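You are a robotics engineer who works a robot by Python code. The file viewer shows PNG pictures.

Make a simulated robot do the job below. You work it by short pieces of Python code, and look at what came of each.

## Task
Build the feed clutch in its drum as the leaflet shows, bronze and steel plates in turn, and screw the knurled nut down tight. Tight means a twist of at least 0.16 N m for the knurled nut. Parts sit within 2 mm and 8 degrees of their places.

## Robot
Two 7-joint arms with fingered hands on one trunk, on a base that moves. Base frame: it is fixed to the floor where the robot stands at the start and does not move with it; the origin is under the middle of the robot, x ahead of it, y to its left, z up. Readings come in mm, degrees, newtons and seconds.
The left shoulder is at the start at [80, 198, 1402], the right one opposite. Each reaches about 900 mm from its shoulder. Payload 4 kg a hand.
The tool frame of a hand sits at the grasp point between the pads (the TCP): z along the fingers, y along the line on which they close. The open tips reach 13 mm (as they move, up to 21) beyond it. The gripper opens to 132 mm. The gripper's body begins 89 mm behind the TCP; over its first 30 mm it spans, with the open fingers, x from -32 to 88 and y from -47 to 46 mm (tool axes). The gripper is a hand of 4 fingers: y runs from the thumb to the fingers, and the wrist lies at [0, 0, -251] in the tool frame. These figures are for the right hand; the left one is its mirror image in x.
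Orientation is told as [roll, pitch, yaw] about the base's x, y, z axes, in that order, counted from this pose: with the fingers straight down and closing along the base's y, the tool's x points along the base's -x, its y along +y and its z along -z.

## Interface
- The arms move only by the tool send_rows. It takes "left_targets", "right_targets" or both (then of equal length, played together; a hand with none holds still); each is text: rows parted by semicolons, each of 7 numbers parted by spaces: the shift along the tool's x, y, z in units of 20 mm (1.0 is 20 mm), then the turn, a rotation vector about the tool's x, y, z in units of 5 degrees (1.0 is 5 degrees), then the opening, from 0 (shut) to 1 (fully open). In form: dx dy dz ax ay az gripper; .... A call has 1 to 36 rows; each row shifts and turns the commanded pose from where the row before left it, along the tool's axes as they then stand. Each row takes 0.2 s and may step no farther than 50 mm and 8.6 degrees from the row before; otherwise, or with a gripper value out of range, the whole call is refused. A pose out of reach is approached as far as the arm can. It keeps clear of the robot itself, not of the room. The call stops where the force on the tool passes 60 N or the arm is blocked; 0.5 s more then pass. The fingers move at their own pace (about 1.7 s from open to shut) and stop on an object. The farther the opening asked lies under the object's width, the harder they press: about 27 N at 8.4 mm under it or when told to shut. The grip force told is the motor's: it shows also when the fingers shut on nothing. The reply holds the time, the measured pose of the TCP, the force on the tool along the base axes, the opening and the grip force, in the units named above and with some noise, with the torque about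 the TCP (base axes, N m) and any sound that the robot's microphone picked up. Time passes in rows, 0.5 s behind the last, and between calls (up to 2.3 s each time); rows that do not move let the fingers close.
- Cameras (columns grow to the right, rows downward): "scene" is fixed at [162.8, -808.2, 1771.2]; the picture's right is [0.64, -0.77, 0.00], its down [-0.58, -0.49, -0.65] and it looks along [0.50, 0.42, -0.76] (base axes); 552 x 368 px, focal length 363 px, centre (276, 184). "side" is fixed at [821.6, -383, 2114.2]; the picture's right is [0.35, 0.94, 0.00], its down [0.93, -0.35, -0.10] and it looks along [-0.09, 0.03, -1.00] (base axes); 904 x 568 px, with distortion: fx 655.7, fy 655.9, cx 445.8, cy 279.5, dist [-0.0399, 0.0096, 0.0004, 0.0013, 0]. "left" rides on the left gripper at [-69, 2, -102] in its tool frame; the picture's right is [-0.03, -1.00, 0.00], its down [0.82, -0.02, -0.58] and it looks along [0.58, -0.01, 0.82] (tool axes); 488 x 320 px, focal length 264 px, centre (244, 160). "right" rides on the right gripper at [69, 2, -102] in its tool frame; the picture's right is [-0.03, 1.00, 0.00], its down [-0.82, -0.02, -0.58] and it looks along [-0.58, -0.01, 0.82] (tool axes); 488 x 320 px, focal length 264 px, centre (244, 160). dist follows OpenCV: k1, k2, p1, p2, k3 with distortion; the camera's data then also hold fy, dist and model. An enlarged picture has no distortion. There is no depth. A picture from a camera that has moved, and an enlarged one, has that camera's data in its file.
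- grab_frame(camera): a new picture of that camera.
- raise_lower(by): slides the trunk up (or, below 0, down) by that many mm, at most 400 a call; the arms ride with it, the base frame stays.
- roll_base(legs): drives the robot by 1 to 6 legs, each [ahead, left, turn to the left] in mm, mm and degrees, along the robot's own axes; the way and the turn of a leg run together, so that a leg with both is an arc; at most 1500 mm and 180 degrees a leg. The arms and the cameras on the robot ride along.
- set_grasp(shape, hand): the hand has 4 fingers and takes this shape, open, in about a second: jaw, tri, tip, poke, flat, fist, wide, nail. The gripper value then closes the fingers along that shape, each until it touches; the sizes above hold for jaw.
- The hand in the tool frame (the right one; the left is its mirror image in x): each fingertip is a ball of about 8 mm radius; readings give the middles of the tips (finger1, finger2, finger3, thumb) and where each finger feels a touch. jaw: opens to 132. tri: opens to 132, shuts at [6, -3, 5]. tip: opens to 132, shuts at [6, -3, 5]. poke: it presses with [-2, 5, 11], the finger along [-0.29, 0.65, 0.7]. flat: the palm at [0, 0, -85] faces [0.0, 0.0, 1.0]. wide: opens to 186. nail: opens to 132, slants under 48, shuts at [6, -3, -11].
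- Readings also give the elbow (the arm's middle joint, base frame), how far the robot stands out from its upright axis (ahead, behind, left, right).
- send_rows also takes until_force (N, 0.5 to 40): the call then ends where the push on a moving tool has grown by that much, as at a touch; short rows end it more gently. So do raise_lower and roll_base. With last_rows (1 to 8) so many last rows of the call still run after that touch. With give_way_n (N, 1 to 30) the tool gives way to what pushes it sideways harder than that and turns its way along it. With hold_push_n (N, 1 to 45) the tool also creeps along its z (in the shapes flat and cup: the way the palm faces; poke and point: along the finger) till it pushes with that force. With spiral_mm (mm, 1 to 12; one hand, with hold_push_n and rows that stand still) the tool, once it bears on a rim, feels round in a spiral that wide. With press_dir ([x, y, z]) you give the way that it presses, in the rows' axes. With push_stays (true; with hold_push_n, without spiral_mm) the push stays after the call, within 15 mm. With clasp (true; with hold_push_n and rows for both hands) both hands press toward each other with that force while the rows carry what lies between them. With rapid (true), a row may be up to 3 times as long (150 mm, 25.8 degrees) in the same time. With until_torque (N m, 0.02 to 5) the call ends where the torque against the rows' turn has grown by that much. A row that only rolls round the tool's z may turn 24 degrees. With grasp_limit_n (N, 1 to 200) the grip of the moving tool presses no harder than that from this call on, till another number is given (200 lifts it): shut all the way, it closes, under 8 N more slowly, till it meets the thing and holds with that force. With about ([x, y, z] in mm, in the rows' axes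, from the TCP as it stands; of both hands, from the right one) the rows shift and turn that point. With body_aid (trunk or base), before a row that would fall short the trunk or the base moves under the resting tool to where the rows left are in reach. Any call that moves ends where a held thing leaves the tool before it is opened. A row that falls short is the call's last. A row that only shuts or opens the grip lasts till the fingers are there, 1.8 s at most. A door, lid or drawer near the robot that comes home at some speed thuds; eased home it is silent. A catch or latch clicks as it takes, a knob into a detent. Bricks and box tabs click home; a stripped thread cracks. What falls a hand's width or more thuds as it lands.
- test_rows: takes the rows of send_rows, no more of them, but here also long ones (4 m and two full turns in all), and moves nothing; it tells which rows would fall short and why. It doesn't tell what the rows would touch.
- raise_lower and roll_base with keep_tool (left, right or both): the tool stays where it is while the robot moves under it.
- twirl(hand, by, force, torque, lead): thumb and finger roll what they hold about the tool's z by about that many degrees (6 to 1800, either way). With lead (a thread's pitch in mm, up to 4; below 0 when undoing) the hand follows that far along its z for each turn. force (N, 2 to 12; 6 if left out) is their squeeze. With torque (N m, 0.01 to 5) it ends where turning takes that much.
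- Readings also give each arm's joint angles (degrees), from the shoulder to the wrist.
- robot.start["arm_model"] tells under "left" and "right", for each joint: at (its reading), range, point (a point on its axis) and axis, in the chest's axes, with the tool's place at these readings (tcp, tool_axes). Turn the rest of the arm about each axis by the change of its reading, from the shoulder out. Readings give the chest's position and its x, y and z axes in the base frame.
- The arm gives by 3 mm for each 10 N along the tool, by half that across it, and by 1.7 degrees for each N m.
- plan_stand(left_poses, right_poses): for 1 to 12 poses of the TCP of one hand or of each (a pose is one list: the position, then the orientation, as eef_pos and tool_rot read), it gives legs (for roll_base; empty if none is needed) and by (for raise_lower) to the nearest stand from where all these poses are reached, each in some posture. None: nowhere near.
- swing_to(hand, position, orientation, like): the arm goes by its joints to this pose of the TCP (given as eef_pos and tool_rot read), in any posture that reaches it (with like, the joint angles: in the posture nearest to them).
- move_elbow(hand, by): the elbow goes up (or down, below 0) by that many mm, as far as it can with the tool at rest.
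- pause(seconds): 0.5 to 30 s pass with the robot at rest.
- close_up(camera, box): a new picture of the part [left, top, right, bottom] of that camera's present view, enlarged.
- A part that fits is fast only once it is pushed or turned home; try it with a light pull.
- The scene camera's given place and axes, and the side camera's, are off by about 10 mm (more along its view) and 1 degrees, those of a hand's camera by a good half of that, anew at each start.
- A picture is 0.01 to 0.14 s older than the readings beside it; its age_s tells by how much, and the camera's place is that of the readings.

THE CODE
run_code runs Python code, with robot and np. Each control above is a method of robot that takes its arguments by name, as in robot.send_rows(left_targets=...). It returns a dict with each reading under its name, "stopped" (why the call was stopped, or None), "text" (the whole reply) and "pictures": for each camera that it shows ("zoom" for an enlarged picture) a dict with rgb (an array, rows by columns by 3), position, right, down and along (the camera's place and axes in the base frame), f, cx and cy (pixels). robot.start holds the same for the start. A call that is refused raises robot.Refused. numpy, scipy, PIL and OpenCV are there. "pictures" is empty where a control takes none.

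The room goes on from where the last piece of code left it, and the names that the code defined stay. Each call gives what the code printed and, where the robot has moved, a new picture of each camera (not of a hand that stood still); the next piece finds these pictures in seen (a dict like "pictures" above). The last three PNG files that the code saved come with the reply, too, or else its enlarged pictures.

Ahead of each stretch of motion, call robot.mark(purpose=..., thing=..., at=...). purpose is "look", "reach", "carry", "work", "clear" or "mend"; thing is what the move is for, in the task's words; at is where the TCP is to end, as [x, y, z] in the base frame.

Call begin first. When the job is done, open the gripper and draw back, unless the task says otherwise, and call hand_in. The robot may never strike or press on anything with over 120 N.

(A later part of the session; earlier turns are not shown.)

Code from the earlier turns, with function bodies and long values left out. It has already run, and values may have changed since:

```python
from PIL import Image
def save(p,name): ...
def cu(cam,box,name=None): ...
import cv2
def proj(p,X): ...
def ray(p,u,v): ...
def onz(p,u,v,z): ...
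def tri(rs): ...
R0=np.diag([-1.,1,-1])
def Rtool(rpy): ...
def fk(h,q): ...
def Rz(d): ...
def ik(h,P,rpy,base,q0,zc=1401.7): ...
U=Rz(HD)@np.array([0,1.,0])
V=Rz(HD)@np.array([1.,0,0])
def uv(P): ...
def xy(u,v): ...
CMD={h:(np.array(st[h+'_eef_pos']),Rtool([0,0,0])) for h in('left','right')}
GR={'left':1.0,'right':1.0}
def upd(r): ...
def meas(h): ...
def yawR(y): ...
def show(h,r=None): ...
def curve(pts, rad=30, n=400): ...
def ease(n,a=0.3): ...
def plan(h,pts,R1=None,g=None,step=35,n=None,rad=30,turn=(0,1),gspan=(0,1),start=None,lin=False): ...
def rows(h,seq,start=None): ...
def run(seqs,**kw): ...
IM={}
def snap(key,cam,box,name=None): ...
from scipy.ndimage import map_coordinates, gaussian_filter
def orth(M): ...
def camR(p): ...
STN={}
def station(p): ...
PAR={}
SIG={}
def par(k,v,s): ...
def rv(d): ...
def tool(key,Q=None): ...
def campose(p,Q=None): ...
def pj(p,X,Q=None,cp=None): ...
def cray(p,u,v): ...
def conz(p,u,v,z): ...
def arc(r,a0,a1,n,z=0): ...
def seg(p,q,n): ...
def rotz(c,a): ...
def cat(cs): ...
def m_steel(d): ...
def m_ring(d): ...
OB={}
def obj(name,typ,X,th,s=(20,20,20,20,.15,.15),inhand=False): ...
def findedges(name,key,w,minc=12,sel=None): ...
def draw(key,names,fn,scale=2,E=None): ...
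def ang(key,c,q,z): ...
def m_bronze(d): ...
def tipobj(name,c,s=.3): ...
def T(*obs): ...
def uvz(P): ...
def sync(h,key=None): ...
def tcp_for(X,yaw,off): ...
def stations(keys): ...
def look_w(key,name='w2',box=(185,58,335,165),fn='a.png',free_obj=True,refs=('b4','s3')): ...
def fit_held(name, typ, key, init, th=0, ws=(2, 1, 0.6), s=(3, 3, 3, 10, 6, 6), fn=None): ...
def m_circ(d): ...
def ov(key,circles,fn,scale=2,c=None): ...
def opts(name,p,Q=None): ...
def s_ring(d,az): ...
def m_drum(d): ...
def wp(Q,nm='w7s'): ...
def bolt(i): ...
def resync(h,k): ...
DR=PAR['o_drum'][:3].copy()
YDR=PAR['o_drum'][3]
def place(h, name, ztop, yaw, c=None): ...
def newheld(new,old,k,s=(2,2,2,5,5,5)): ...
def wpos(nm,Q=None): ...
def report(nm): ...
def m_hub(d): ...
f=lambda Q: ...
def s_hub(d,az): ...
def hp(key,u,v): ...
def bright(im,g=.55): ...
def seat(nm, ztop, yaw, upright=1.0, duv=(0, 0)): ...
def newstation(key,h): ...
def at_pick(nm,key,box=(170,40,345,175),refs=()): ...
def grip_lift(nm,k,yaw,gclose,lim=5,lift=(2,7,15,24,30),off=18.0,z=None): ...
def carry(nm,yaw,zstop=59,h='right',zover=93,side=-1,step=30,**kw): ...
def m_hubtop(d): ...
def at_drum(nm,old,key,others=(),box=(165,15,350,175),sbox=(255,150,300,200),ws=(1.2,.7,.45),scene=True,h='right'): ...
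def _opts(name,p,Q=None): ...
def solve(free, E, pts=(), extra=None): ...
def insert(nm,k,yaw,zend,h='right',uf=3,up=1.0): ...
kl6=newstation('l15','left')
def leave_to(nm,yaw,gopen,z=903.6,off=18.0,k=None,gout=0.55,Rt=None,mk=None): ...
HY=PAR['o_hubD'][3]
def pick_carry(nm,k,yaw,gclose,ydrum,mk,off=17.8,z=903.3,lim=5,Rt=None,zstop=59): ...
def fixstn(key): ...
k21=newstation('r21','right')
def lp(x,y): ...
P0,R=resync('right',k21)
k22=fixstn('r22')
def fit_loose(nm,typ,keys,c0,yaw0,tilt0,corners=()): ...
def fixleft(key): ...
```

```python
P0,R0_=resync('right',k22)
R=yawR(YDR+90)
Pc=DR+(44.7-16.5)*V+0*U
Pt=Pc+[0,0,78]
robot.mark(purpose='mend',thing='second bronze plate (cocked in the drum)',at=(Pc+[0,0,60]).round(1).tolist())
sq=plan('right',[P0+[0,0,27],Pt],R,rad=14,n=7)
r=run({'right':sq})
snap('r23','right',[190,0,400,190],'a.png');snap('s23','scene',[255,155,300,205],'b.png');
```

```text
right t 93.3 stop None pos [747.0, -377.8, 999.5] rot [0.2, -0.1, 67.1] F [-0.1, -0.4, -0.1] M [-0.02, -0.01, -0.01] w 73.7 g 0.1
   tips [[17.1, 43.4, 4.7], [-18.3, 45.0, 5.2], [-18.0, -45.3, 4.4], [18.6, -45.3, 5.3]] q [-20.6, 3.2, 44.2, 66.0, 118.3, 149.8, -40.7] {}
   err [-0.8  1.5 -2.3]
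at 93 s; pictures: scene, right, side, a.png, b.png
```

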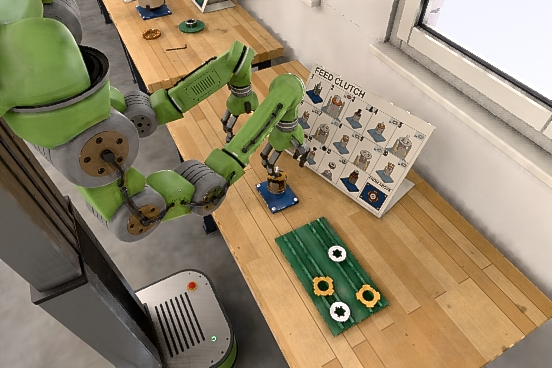

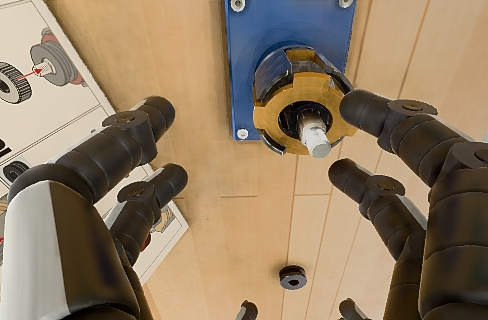

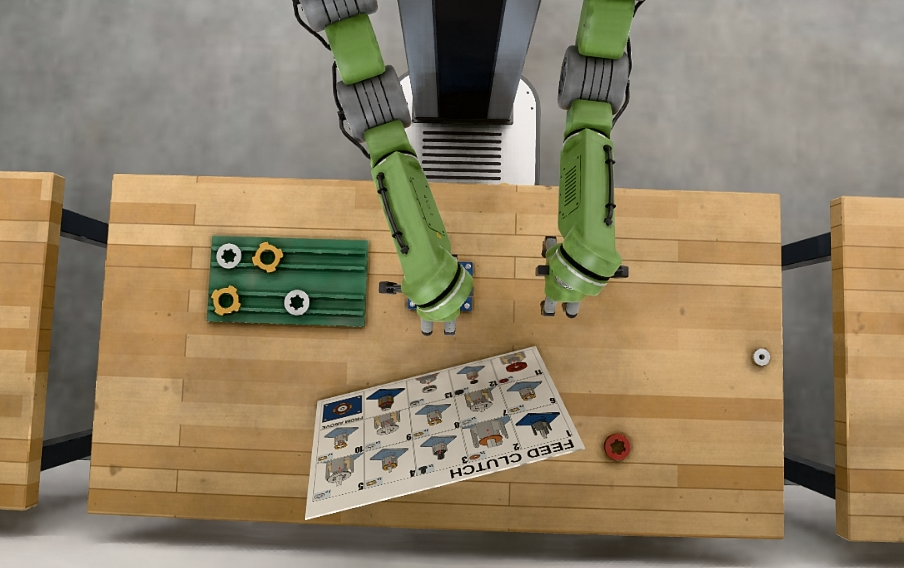

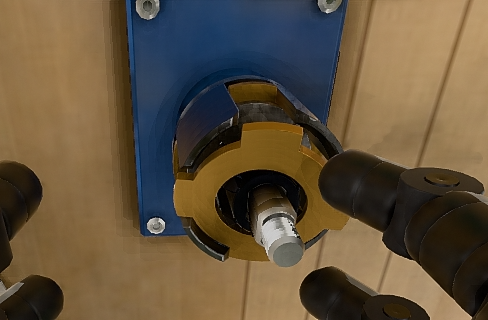

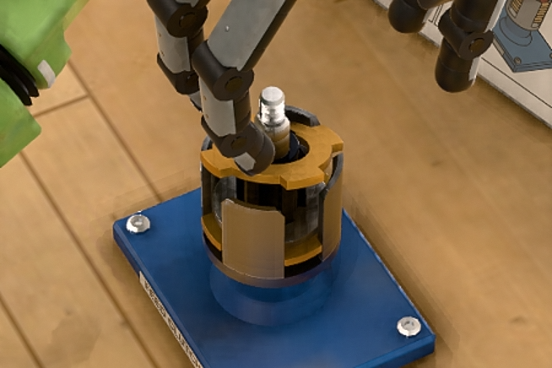

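```python
k23=fixstn('r23');P0,R=resync('right',k23);R=yawR(YDR+90)
Pc=DR+(44.5-14.5)*V
sq=[(Pc+[0,0,z],R,GR['right']) for z in(75,72,70,68,66,64,62,60.5)]
r=run({'right':sq},until_force=3)
snap('r24','right',[190,0,400,190],'a.png');snap('s24','scene',[255,155,300,205],'b.png');snap('l24','left',[205,240,280,320],'c.png');
```

```text
tool-cmd [ 0.1   0.18 -0.74] [0.07 0.19 0.31]
right t 95.2 stop None pos [748.4, -380.3, 984.3] rot [0.1, 0.0, 67.1] F [-0.2, -0.4, -1.0] M [-0.01, 0.01, -0.02] w 73.6 g 0.0
   tips [[18.3, 45.6, 4.4], [-18.3, 45.0, 5.2], [-18.0, -45.3, 4.4], [18.6, -45.3, 5.3]] q [-20.5, 4.6, 40.0, 67.1, 121.6, 145.6, -37.5] {}
   err [-1.1 -0.4  0. ]
at 95 s; pictures: scene, right, side, a.png, b.png, c.png
```

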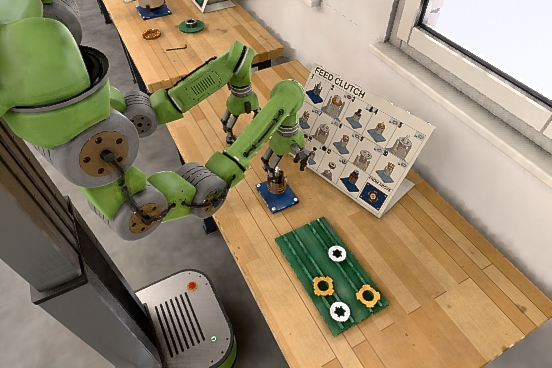

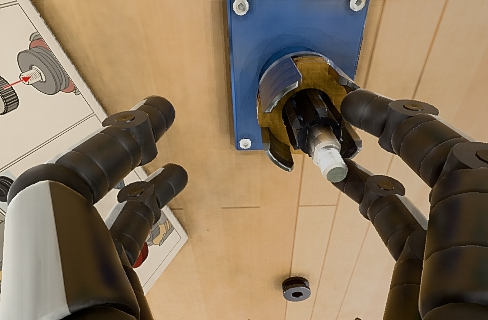

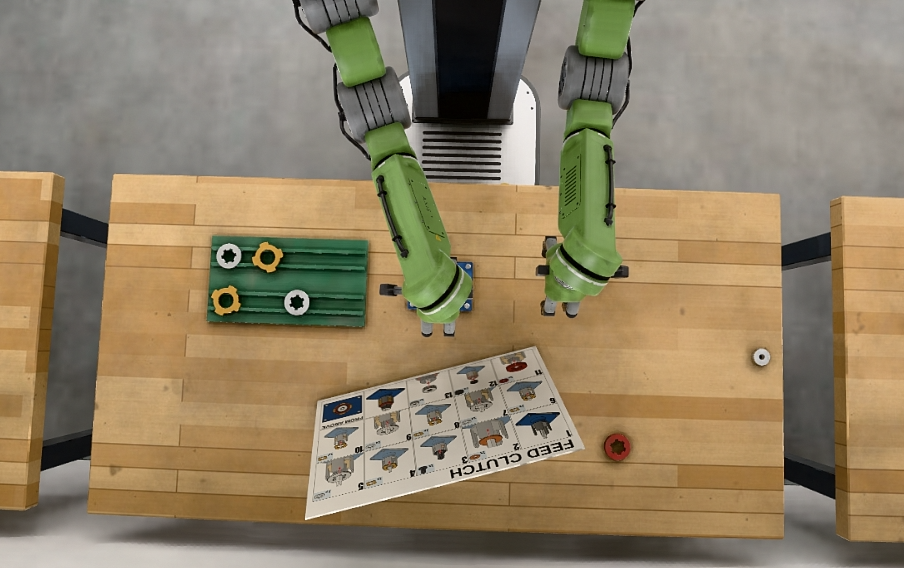

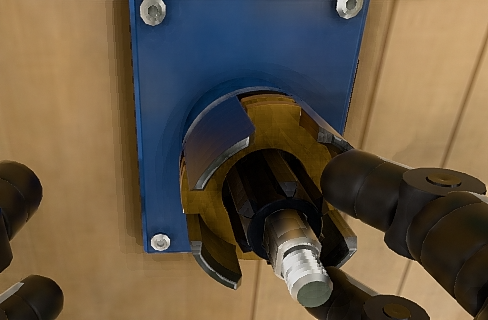

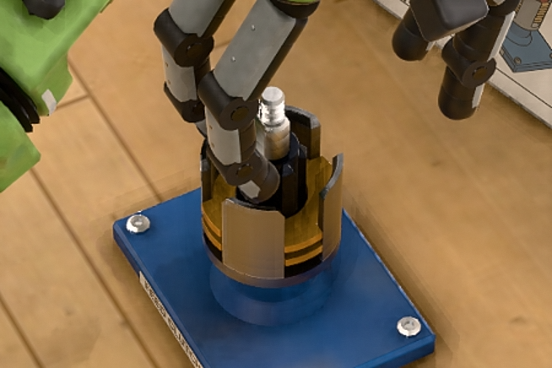

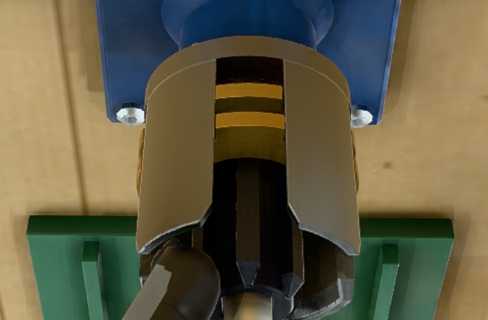

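```python
k24=fixstn('r24');fixleft('l24')
fit_loose('b2x','bronze',('r24','s24','l24'),DR+[0,0,20],YDR,[0,0])
snap('Zt3','side',[200,228,376,336])
obj('s3','steel',PAR['o_s3o'][:3]+PAR['o_s3n'][:3]-[654.34,-630.43,897.4],PAR['o_s3n'][3]-.3,(2,2,.05,3,.05,.05))
for w in(1,.6):
    C=solve(['o_s3'],[findedges('s3','Zt3',w)])
print(PAR['o_s3'],C);draw('Zt3',['s3','b1','b3','s1'],'b.png',1)
ys=(PAR['o_s3'][3]+YDR-HY+30-60)%60+30+0
ys=[y for y in (PAR['o_s3'][3]+YDR-HY+60*np.arange(-3,5)) if 40<y<100][0];print(ys)
def go_to(nm,yaw,gopen,via,z=903.6,off=18.0,mk=None,turn=(.3,.88),pre=[]):
    Rt=yawR(yaw);Pr=np.array([*PAR['o_'+nm][:2],z-5])-Rt@np.array([off,0,5])
    sq=pre+plan('right',list(via)+[Pr+[0,0,48],Pr],Rt,g=gopen,rad=42,turn=turn,gspan=(turn[0],turn[0]+.01),step=32)
    t=robot.test_rows(right_targets=rows('right',sq))['text'];print(len(sq),t.split('\n')[0])
    if 'fall short' in t: return None
    robot.mark(purpose='reach',thing=mk,at=Pr.round(1).tolist())
    return run({'right':sq})
P0,R=resync('right',k24)
r=go_to('s3',ys,0.45,[P0-20*U+[0,0,14],P0-100*U+[0,0,10]],mk='second steel plate')
if r: k25=at_pick('s3','r25')
```

```text
tool-cmd [ 0.21 -0.41  0.23] [0.06 0.18 0.26]
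b2x [-0.1 -0.  19.9] yaw -0.4 tilt u,v [ 0.64 -0.04]
[ 656.4  -630.29  897.3   -25.32    0.     -0.  ] {'o_s3': array([0.08, 0.08, 0.05, 0.46, 0.05, 0.05])}
64.69878703223709
13 every row is in reach
right t 98.1 stop None pos [665.8, -614.2, 902.7] rot [-0.4, -0.2, 64.9] F [-0.4, -0.8, 2.7] M [-0.02, 0.08, -0.04] w 59.0 g 0.0
   tips [[18.6, 37.8, 4.6], [-18.9, 37.7, 5.1], [-17.2, -36.6, 4.7], [17.9, -36.8, 5.1]] q [11.8, 4.4, 30.4, 66.5, 135.8, 126.1, -53.7] {'right_touch': [[19.7, 39.1, 15.2], None, None, None]}
   err [ 1.7 -0.2 -0.9]
s3 in tool [18.12  1.65  5.35] yaw rel -90.3 tool-cmd [ 1.43 -0.55 -0.89] [0.07 0.12 0.25]
at 98 s; pictures: scene, right, side, b.png, a.png
```

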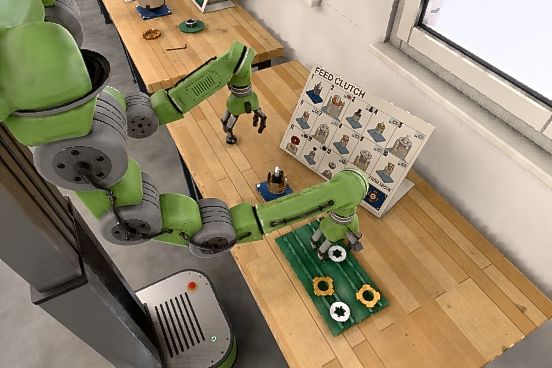

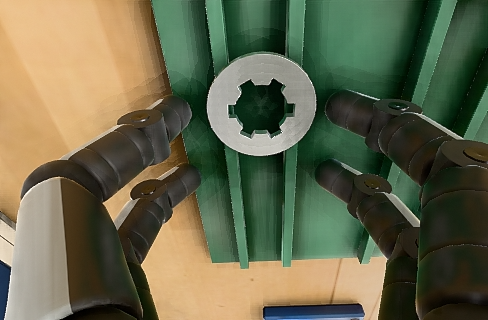

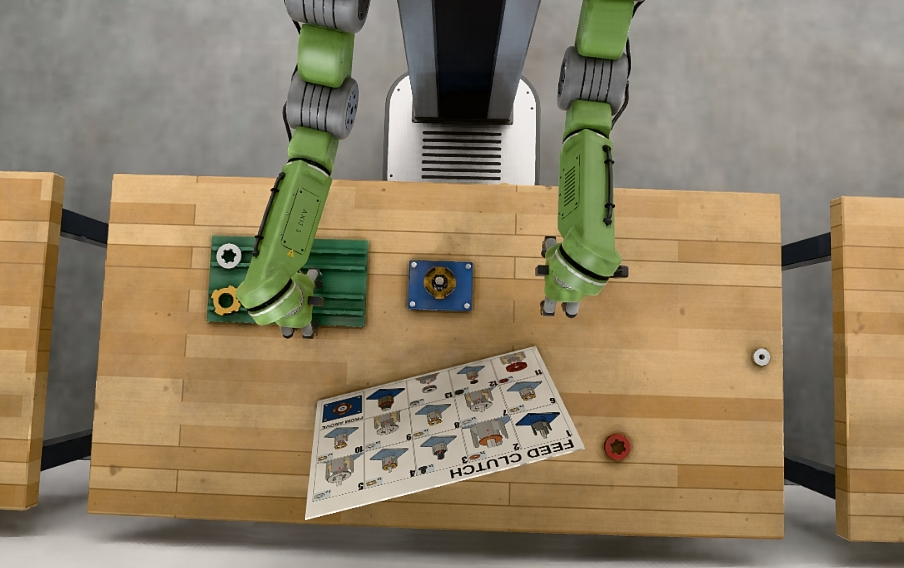

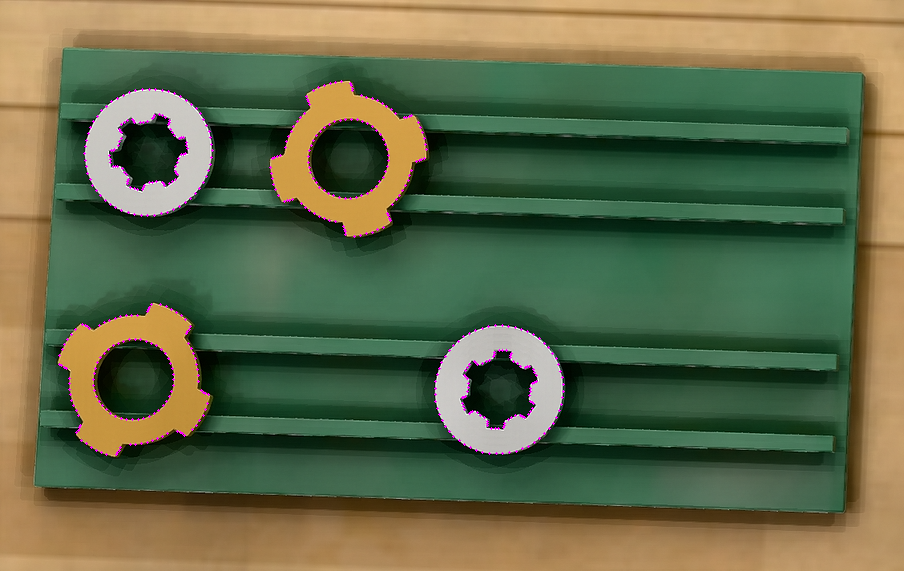

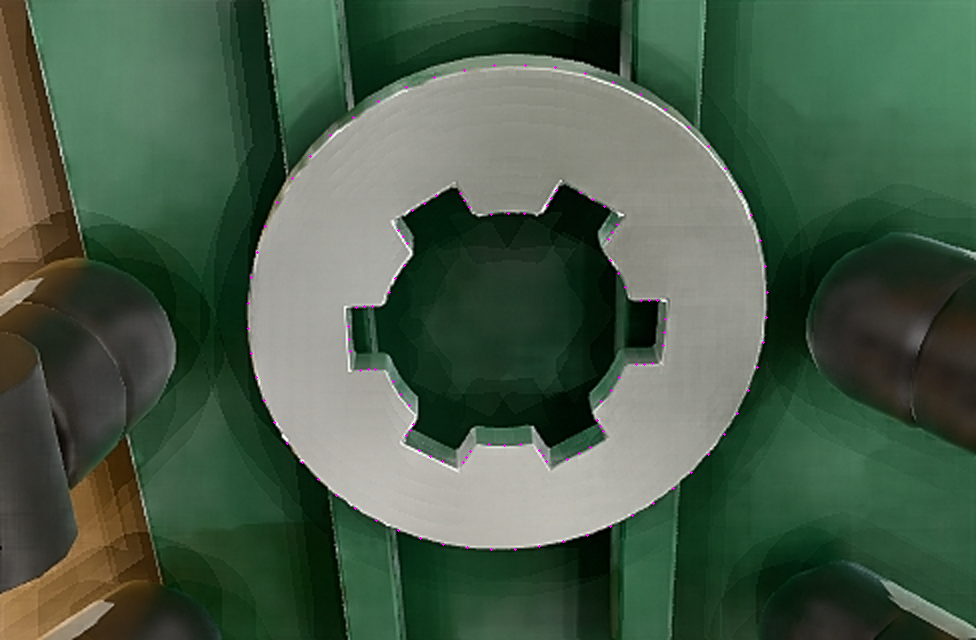

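```python
def centre(nm,k,yaw,key,off=18.0,z=903.3,dz=0,mk=None,box=(170,25,345,175)):
    resync('right',k);R=yawR(yaw)
    P=np.array([*PAR['o_'+nm][:2],z-5+dz])-R@np.array([off,0,5])
    robot.mark(purpose='reach',thing=mk,at=P.round(1).tolist())
    run({'right':[(P,R,GR['right'])]*2})
    return at_pick(nm,key,box=box)
k26=centre('s3',k25,ys,'r26',dz=.7,mk='second steel plate')
```

```text
right t 98.9 stop None pos [662.9, -613.9, 903.7] rot [-0.3, -0.2, 64.5] F [-0.5, -0.5, 0.3] M [-0.02, 0.02, -0.02] w 59.0 g 0.1
   tips [[18.6, 37.8, 4.6], [-18.9, 37.7, 5.1], [-17.2, -36.6, 4.7], [17.9, -36.8, 5.1]] q [11.8, 4.1, 30.6, 66.8, 135.5, 126.5, -53.5] {}
   err [-1.2  0.1 -0.3]
s3 in tool [17.59 -0.27  5.93] yaw rel -89.79 tool-cmd [-0.38 -0.29 -0.71] [0.07 0.12 0.26]
at 99 s; pictures: scene, side, a.png
```

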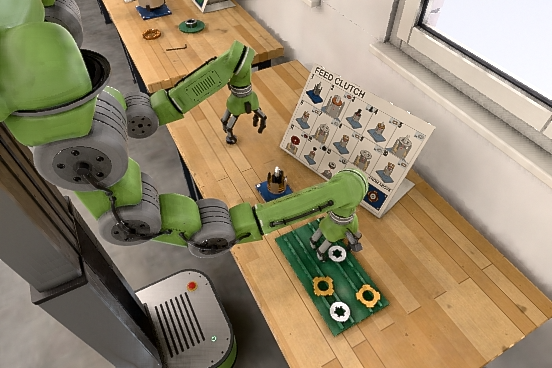

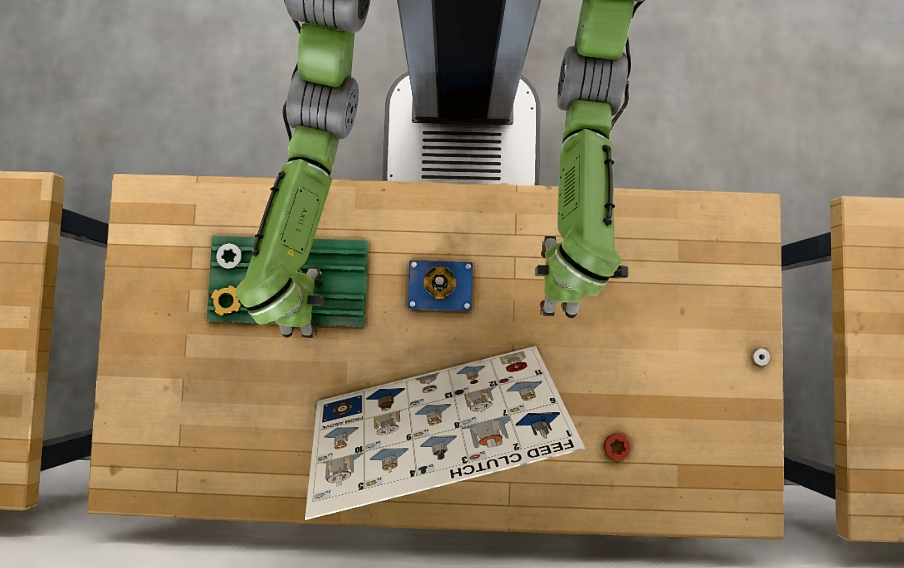

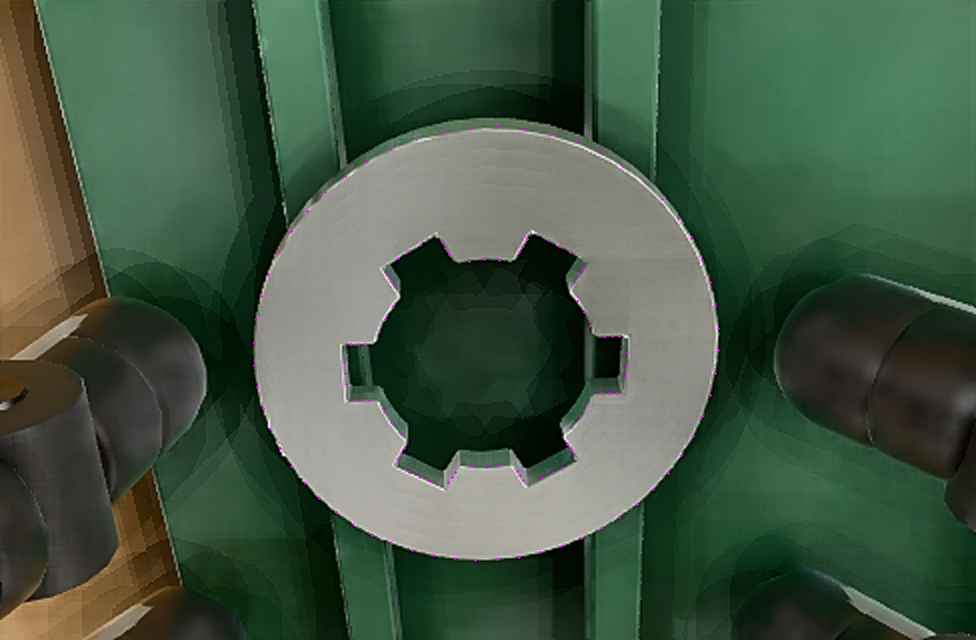

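```python
def pinch(nm,k,gclose,key,off=18.0,lim=3,mk=None,box=(170,25,345,175)):
    Pa,Ra=tool(k);P0,R=CMD['right']
    c=Ra.T@(PAR['o_'+nm][:3]-Pa);dx=(c[0]-off)*0.9
    CMD['right']=(Pa,Ra);P=Pa+Ra@np.array([dx,c[1]*.5,0])
    robot.mark(purpose='reach',thing=mk+' (close on it)',at=P.round(1).tolist())
    r=run({'right':[(P,Ra,GR['right'])]+[(P,Ra,gclose)]*2},grasp_limit_n=lim)
    M=Ra@R0;d=PAR['o_'+nm];th=np.degrees(np.arctan2(*(M.T@Rz(d[3]))[[1,0],0]))
    snap(key,'right',box);OB.pop(nm+'h',None)
    fit_held(nm+'h',OB[nm]['t'],key,[off,0,6],th=th,s=(3,3,3,3,1,1),ws=(1.5,.8,.5),fn='b.png')
    return r
def carry2(nm,yaw2,mk,zstop=59):
    P,R=CMD['right'];g=GR['right']
    P2,R2=seat(nm+'h',zstop,yaw2,upright=0);P1,_=seat(nm+'h',93,yaw2,upright=0)
    e=P1-P;e[2]=0;L=np.linalg.norm(e);e/=L
    a=P+e*max(30,min(110,L-100));a[2]=P1[2]
    sq=[(P+[0,0,dz],R,g) for dz in(2,7)]
    sq+=plan('right',[P+[0,0,45],a,P1],R2,rad=55,step=36,turn=(0.03,.97),start=sq[-1][:2])
    sq+=plan('right',[P2],R2,n=4,start=sq[-1][:2])
    t=robot.test_rows(right_targets=rows('right',sq))['text'];print(len(sq),t.split('\n')[0])
    if 'fall short' in t: return None
    robot.mark(purpose='carry',thing=mk,at=P2.round(1).tolist())
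    return run({'right':sq})
r=pinch('s3',k26,0.303,'r27',mk='second steel plate')
```

```text
right t 100.5 stop None pos [662.8, -613.8, 903.7] rot [-0.3, -0.2, 64.5] F [0.0, 0.1, -0.6] M [-0.01, -0.01, 0.0] w 41.9 g 2.9
   tips [[17.4, 29.9, 5.0], [-18.4, 25.2, 5.3], [-18.0, -25.6, 3.4], [19.2, -29.3, 4.9]] q [11.8, 4.1, 30.6, 66.8, 135.5, 126.5, -53.5] {'right_touch': [[18.3, 24.1, 5.1], [-19.2, 19.4, 7.2], None, [18.3, -23.1, 4.8]]}
   err [-1.2  0.2  0.4]
s3h in tool [17.72  0.6   5.65] yaw -89.88 tilt [-0.2  0.1] +- [0.16 0.07 0.38 0.39 0.62 0.62] n 127
at 101 s; pictures: scene, right, side, b.png
```

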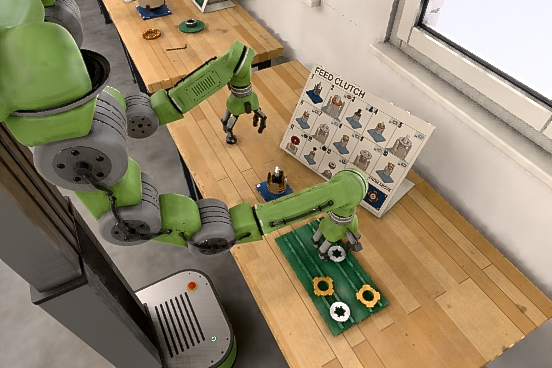

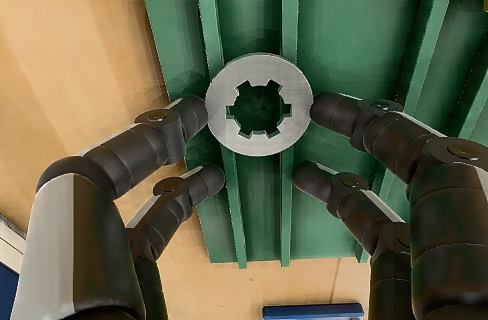

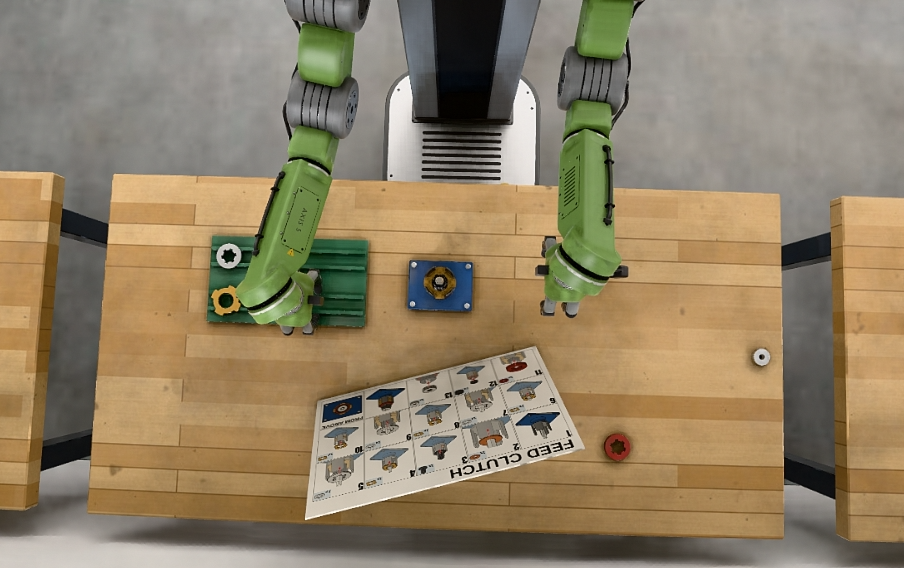

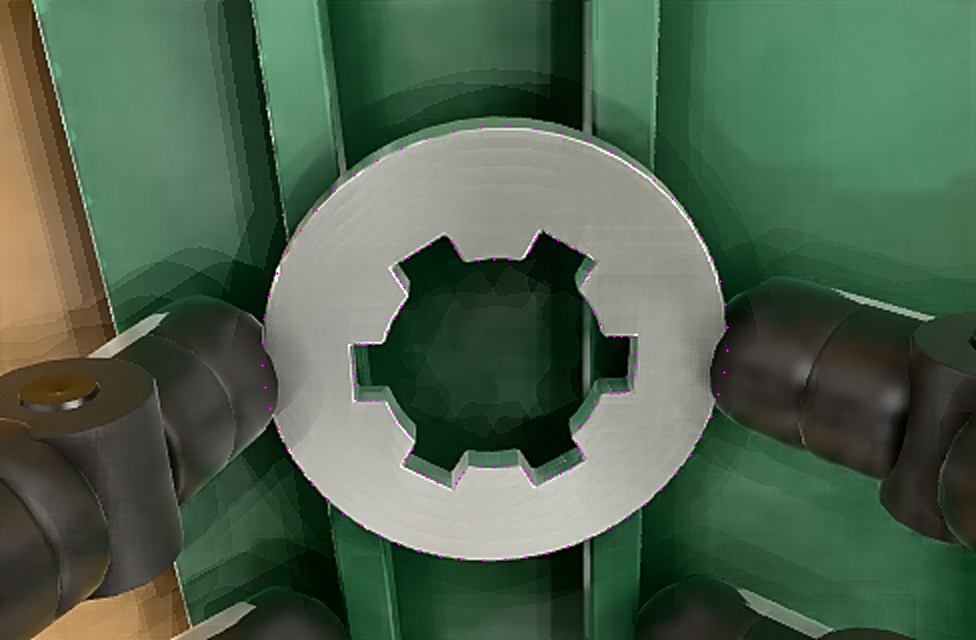

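```python
r=carry2('s3',HY-180,'second steel plate')
if r: k28=at_drum('s3i','s3h','r28',others=('hubD',))
```

```text
22 every row is in reach
right t 105.3 stop None pos [737.1, -374.4, 988.3] rot [-0.3, 0.2, -22.7] F [0.0, -0.5, -0.8] M [-0.01, -0.01, 0.01] w 41.3 g 3.6
   tips [[17.4, 29.9, 5.0], [-18.4, 24.3, 5.4], [-18.0, -25.6, 3.4], [19.2, -29.3, 4.9]] q [-21.2, 6.2, 32.7, 77.0, 111.9, 157.0, 43.3] {'right_touch': [[17.6, 25.2, 4.2], None, None, [18.1, -23.7, 4.8]]}
   err [-0.7  1.6 -0.1]
s3i in tool [17.97  0.51  5.56] vs drum u,v,z [ 0.02 -0.97 59.64] yaw vs drum -89.77 tilt u,v [ 0.3 -3. ]
tool-cmd [-0.55  0.47  0.47] +- [0.13 0.11 0.31] [0.15 0.08 0.32 0.4  0.68 0.68]
at 105 s; pictures: scene, right, side, a.png
```

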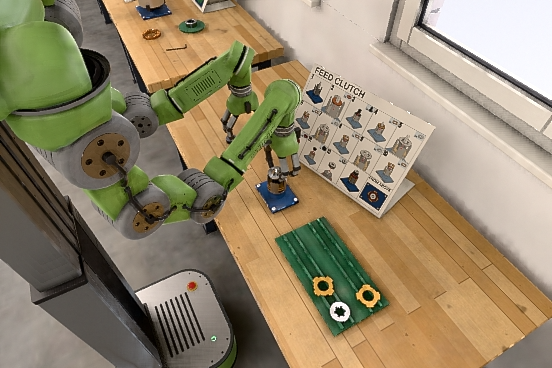

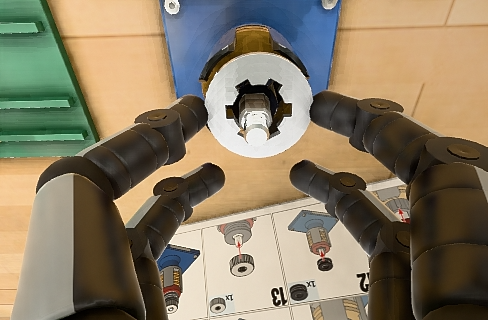

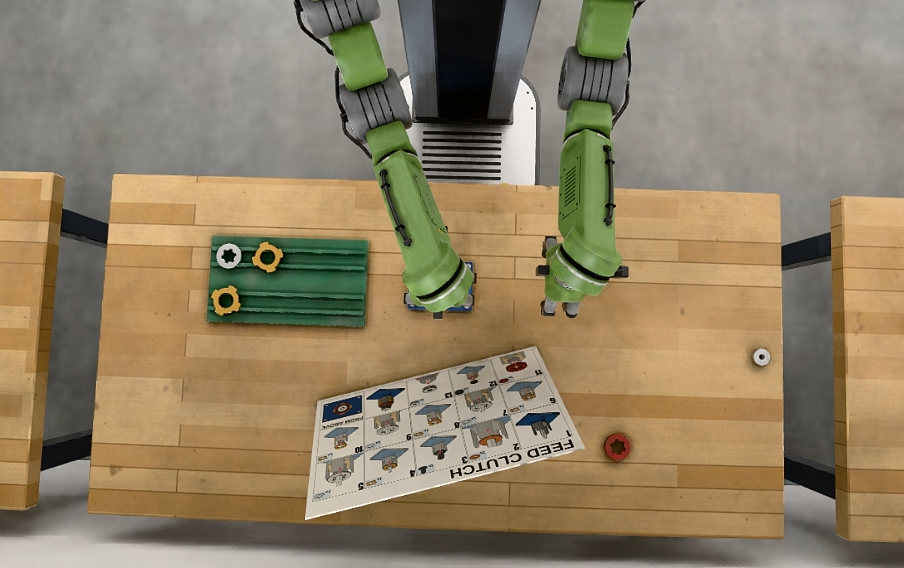

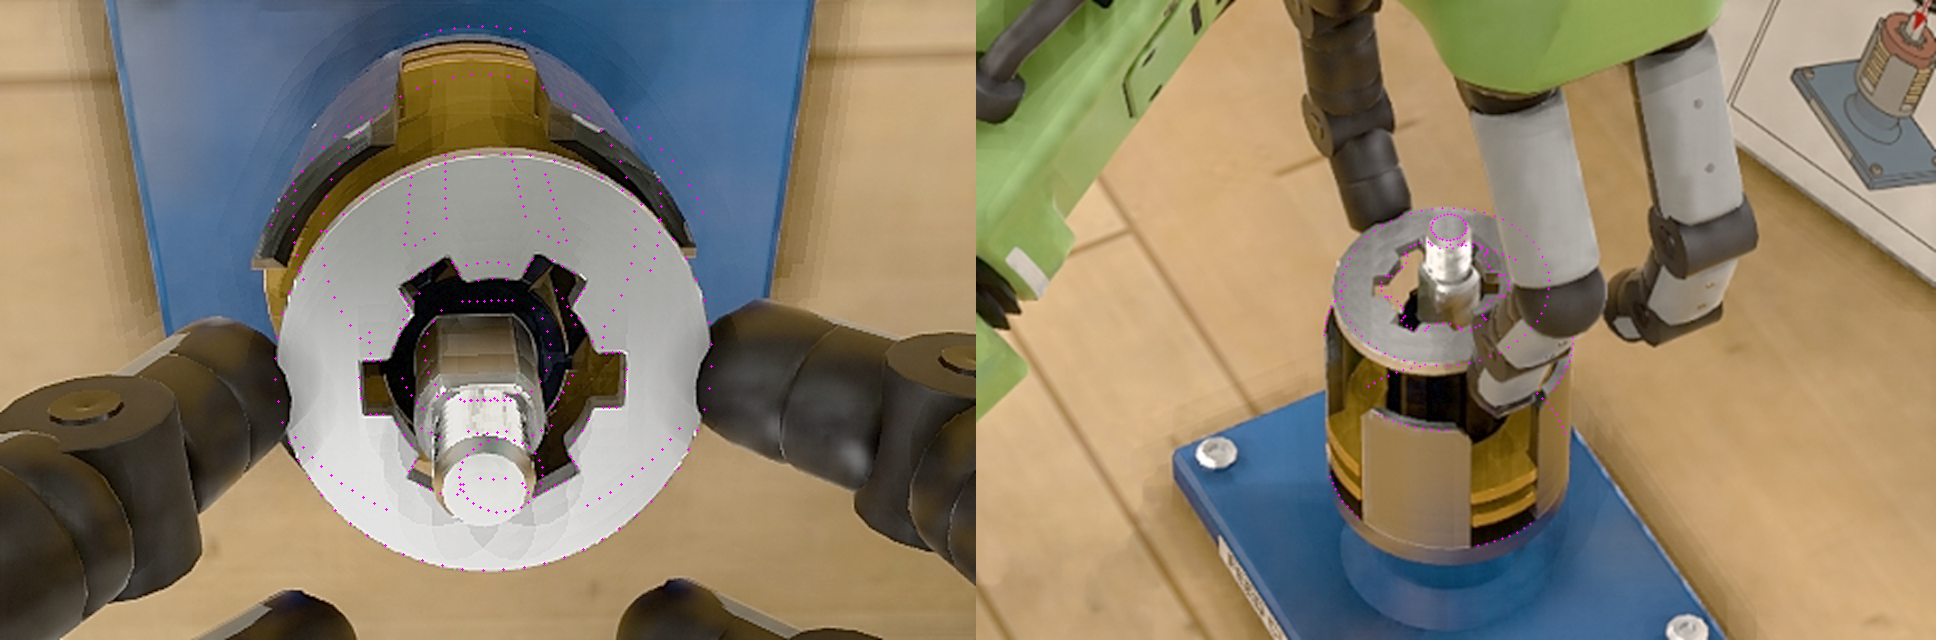

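```python
def coarse(k,items,rng=4,step=.4):
    # search the station's horizontal shift for the best edge match
    best=None;base=PAR[k].copy();data=[]
    for nm,key in items:
        p=IM[key];g=gaussian_filter(np.asarray(p['rgb'],float),(1.5,1.5,0));gy,gx=np.gradient(g,axis=(0,1))
        X,T_=opts(nm,p);u=pj(p,X);t=pj(p,X+.1*T_)-u;t/=np.linalg.norm(t,axis=1)[:,None]
        data.append((p,X,np.c_[-t[:,1],t[:,0]],gx,gy,campose(p)))
    sc=[]
    for a in np.arange(-rng,rng+.01,step):
        for b in np.arange(-rng,rng+.01,step):
            s=0
            for p,X,n,gx,gy,cp in data:
                u=pj(p,X-[a,b,0],cp=cp)-.5;i=np.clip(np.round(u[:,1]).astype(int),0,gx.shape[0]-1);j=np.clip(np.round(u[:,0]).astype(int),0,gx.shape[1]-1)
                s+=np.minimum(np.linalg.norm(gx[i,j]*n[:,:1]+gy[i,j]*n[:,1:],axis=1),10).sum()
            sc.append((s,a,b))
    s,a,b=max(sc);PAR[k][:2]+=[a,b];print('coarse',round(a,1),round(b,1))
def at_drum(nm,old,key,others=(),box=(165,15,350,175),sbox=(255,150,300,200),ws=(.9,.6,.45),scene=True,h='right'):
    snap(key,h,box);k=newstation(key,h);snap(key+'s','scene',sbox);snap(key+'d',h,[box[0]+10,0,box[2]-10,100])
    SIG[k][:3]=1.5
    coarse(k,[('drum',key),('drum',key+'d')])
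    newheld(nm,old,k,(2,2,2,4,5,5))
    for w in(2,1.2,.7):
        E=[findedges(nm,key,w)];solve(['o_'+nm],E)
    for w in ws:
        E=[findedges(nm,key,min(w,.5)),findedges('drum',key,w,8),findedges('drum',key+'d',w,8)]+[findedges(o,key,w*.8,6) for o in others]
        if scene: E.append(findedges(nm,key+'s',w*.8))
        C=solve([k,'o_'+nm],E)
    report(nm);print('tool-cmd',tool(k)[0]-CMD[h][0],'+-',C[k][:3],C['o_'+nm])
    Image.fromarray(bright(np.hstack([draw(key,[nm,'drum',*others],None),cv2.resize(draw(key+'s',[nm,'drum'],None),(960,640))]),.7)).save('a.png')
    return k
k28=at_drum('s3i','s3h','r28',others=('hubD',))
```

```text
coarse -1.2 2.8
s3i in tool [17.8   0.54  6.04] vs drum u,v,z [ 1.6  -2.39 59.22] yaw vs drum -89.77 tilt u,v [ 0.9 -3.7]
tool-cmd [-1.43  2.5   0.53] +- [0.09 0.06 0.22] [0.12 0.07 0.25 0.36 0.53 0.56]
at 105 s; pictures: a.png
```

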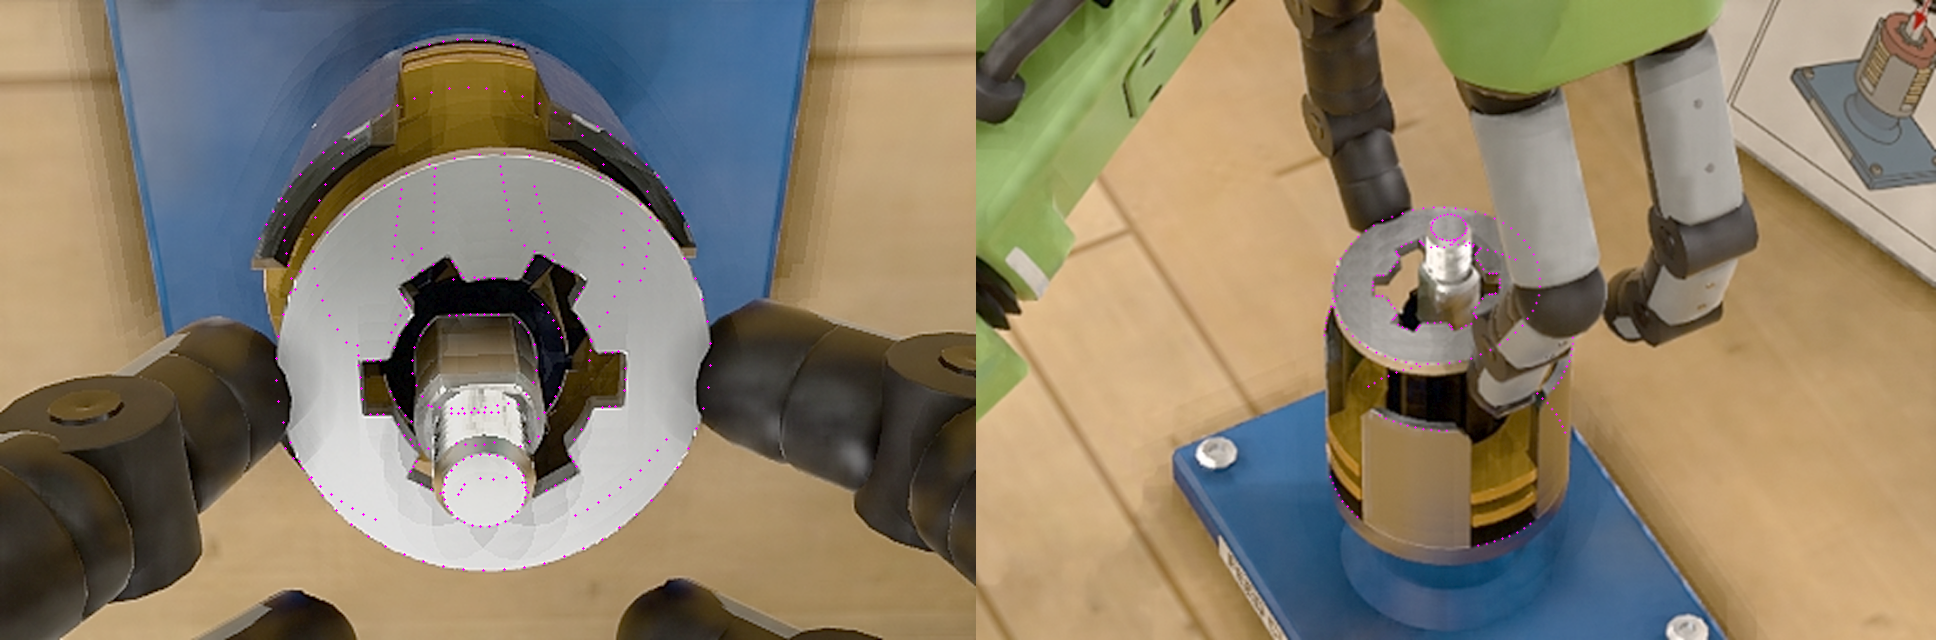

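```python
def near(nm,k,yaw,z=54.5,h='right'):
    resync(h,k);z0=wpos(nm)[0][2]-DR[2]
    P,R=seat(nm,z,yaw)
    return run({h:plan(h,[P],R,n=3)})
r=near('s3i',k28,HY-180)
k29=at_drum('s3j','s3i','r29',others=('hubD',))
```

```text
right t 106.4 stop None pos [737.2, -378.3, 982.5] rot [0.9, 4.1, -23.0] F [-0.4, -0.3, -1.4] M [0.0, 0.01, 0.0] w 41.3 g 3.0
   tips [[17.4, 29.9, 5.0], [-18.4, 24.3, 5.4], [-18.0, -25.6, 3.4], [19.2, -29.3, 4.9]] q [-19.5, 7.6, 34.8, 70.4, 114.3, 157.3, 43.0] {'right_touch': [[18.1, 23.8, 5.0], None, None, [17.8, -23.1, 4.8]]}
   err [-1.  -2.1 -0.6]
coarse -0.8 0.4
s3j in tool [17.85  0.51  5.85] vs drum u,v,z [ 0.04 -0.68 54.35] yaw vs drum -90.21 tilt u,v [-0.5  0. ]
tool-cmd [-0.58  0.25 -0.39] +- [0.08 0.06 0.22] [0.12 0.07 0.24 0.36 0.53 0.53]
at 106 s; pictures: scene, right, side, a.png
```

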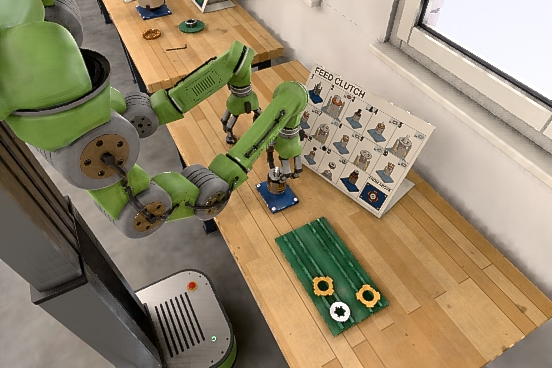

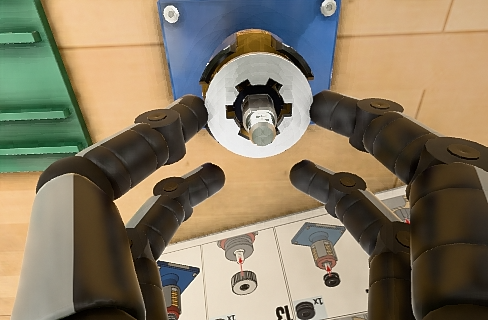

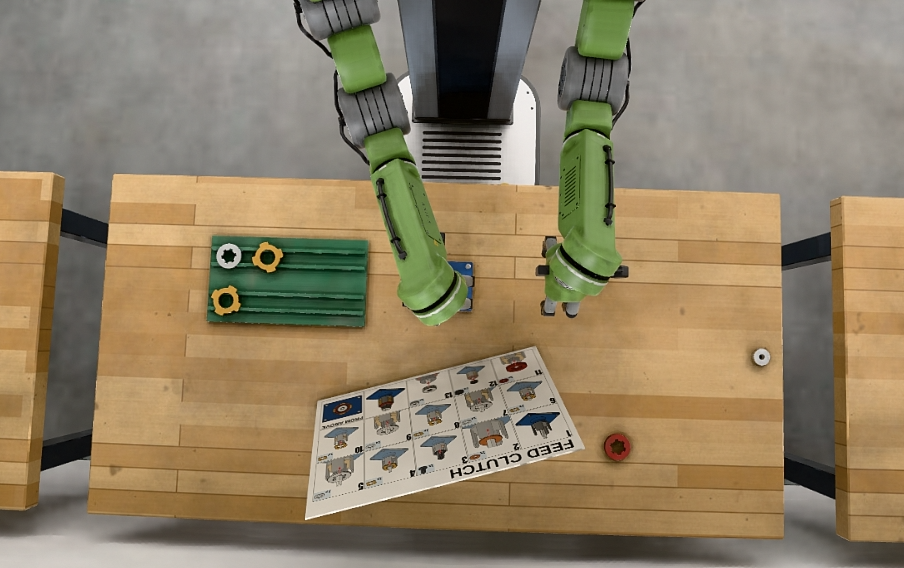

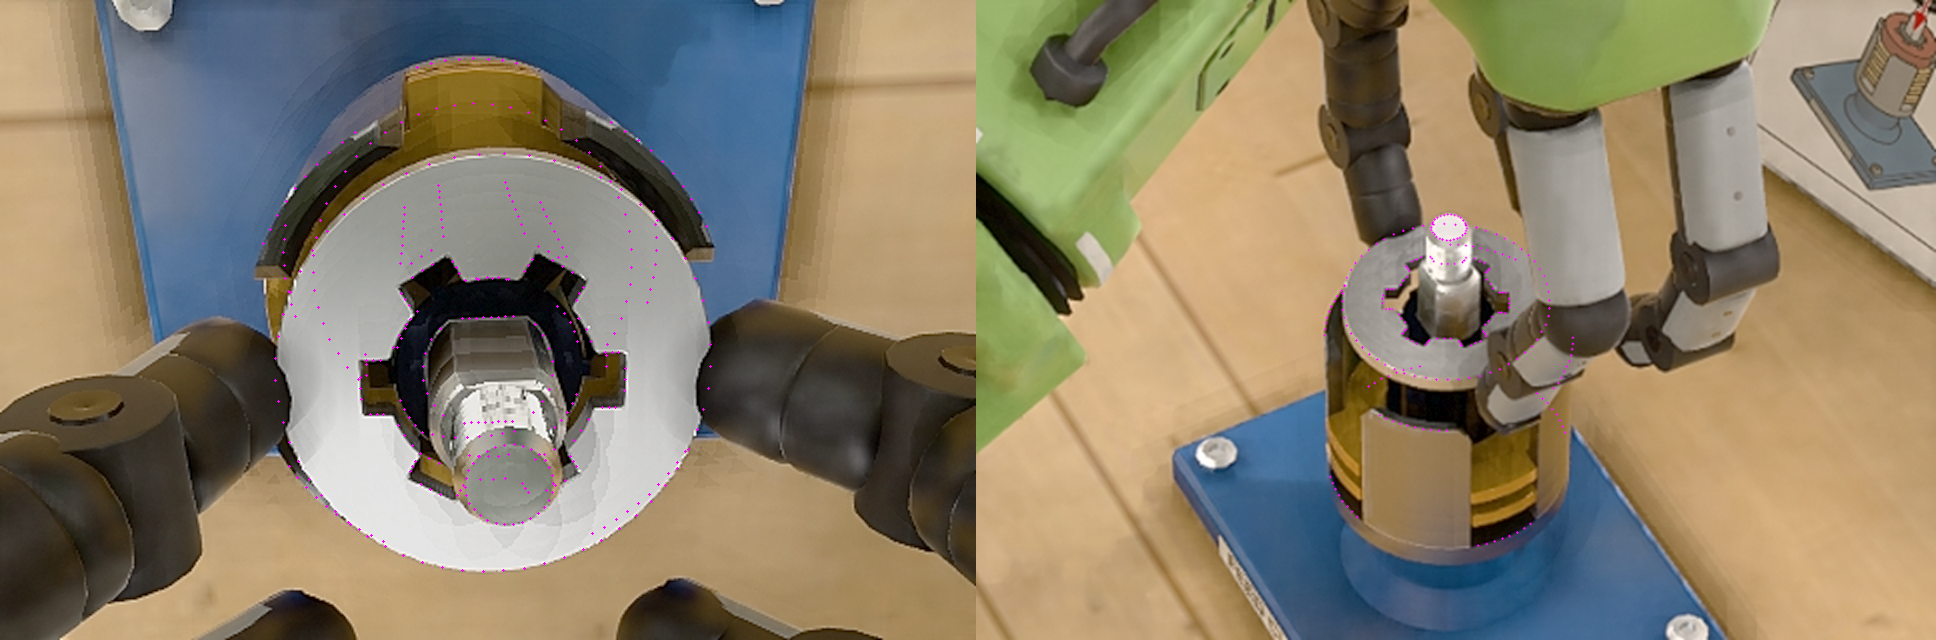

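```python
r=insert('s3j',k29,HY-180,32)
snap('r30','right',[150,5,360,190],'a.png');snap('s30','scene',[255,155,300,205],'b.png');
```

```text
right t 108.1 stop None pos [737.9, -376.6, 960.9] rot [0.1, 4.0, -22.6] F [0.6, 0.1, -0.9] M [-0.04, 0.0, 0.0] w 41.4 g 2.6
   tips [[17.4, 29.9, 5.0], [-18.4, 24.3, 5.4], [-18.0, -25.6, 3.4], [19.2, -29.3, 4.9]] q [-19.9, 9.7, 28.1, 72.6, 119.0, 150.9, 48.3] {'right_touch': [[17.9, 24.5, 4.6], None, None, [17.7, -23.2, 4.6]]}
   err [-0.4 -0.5  0.6]
at 108 s; pictures: scene, right, side, a.png, b.png
```

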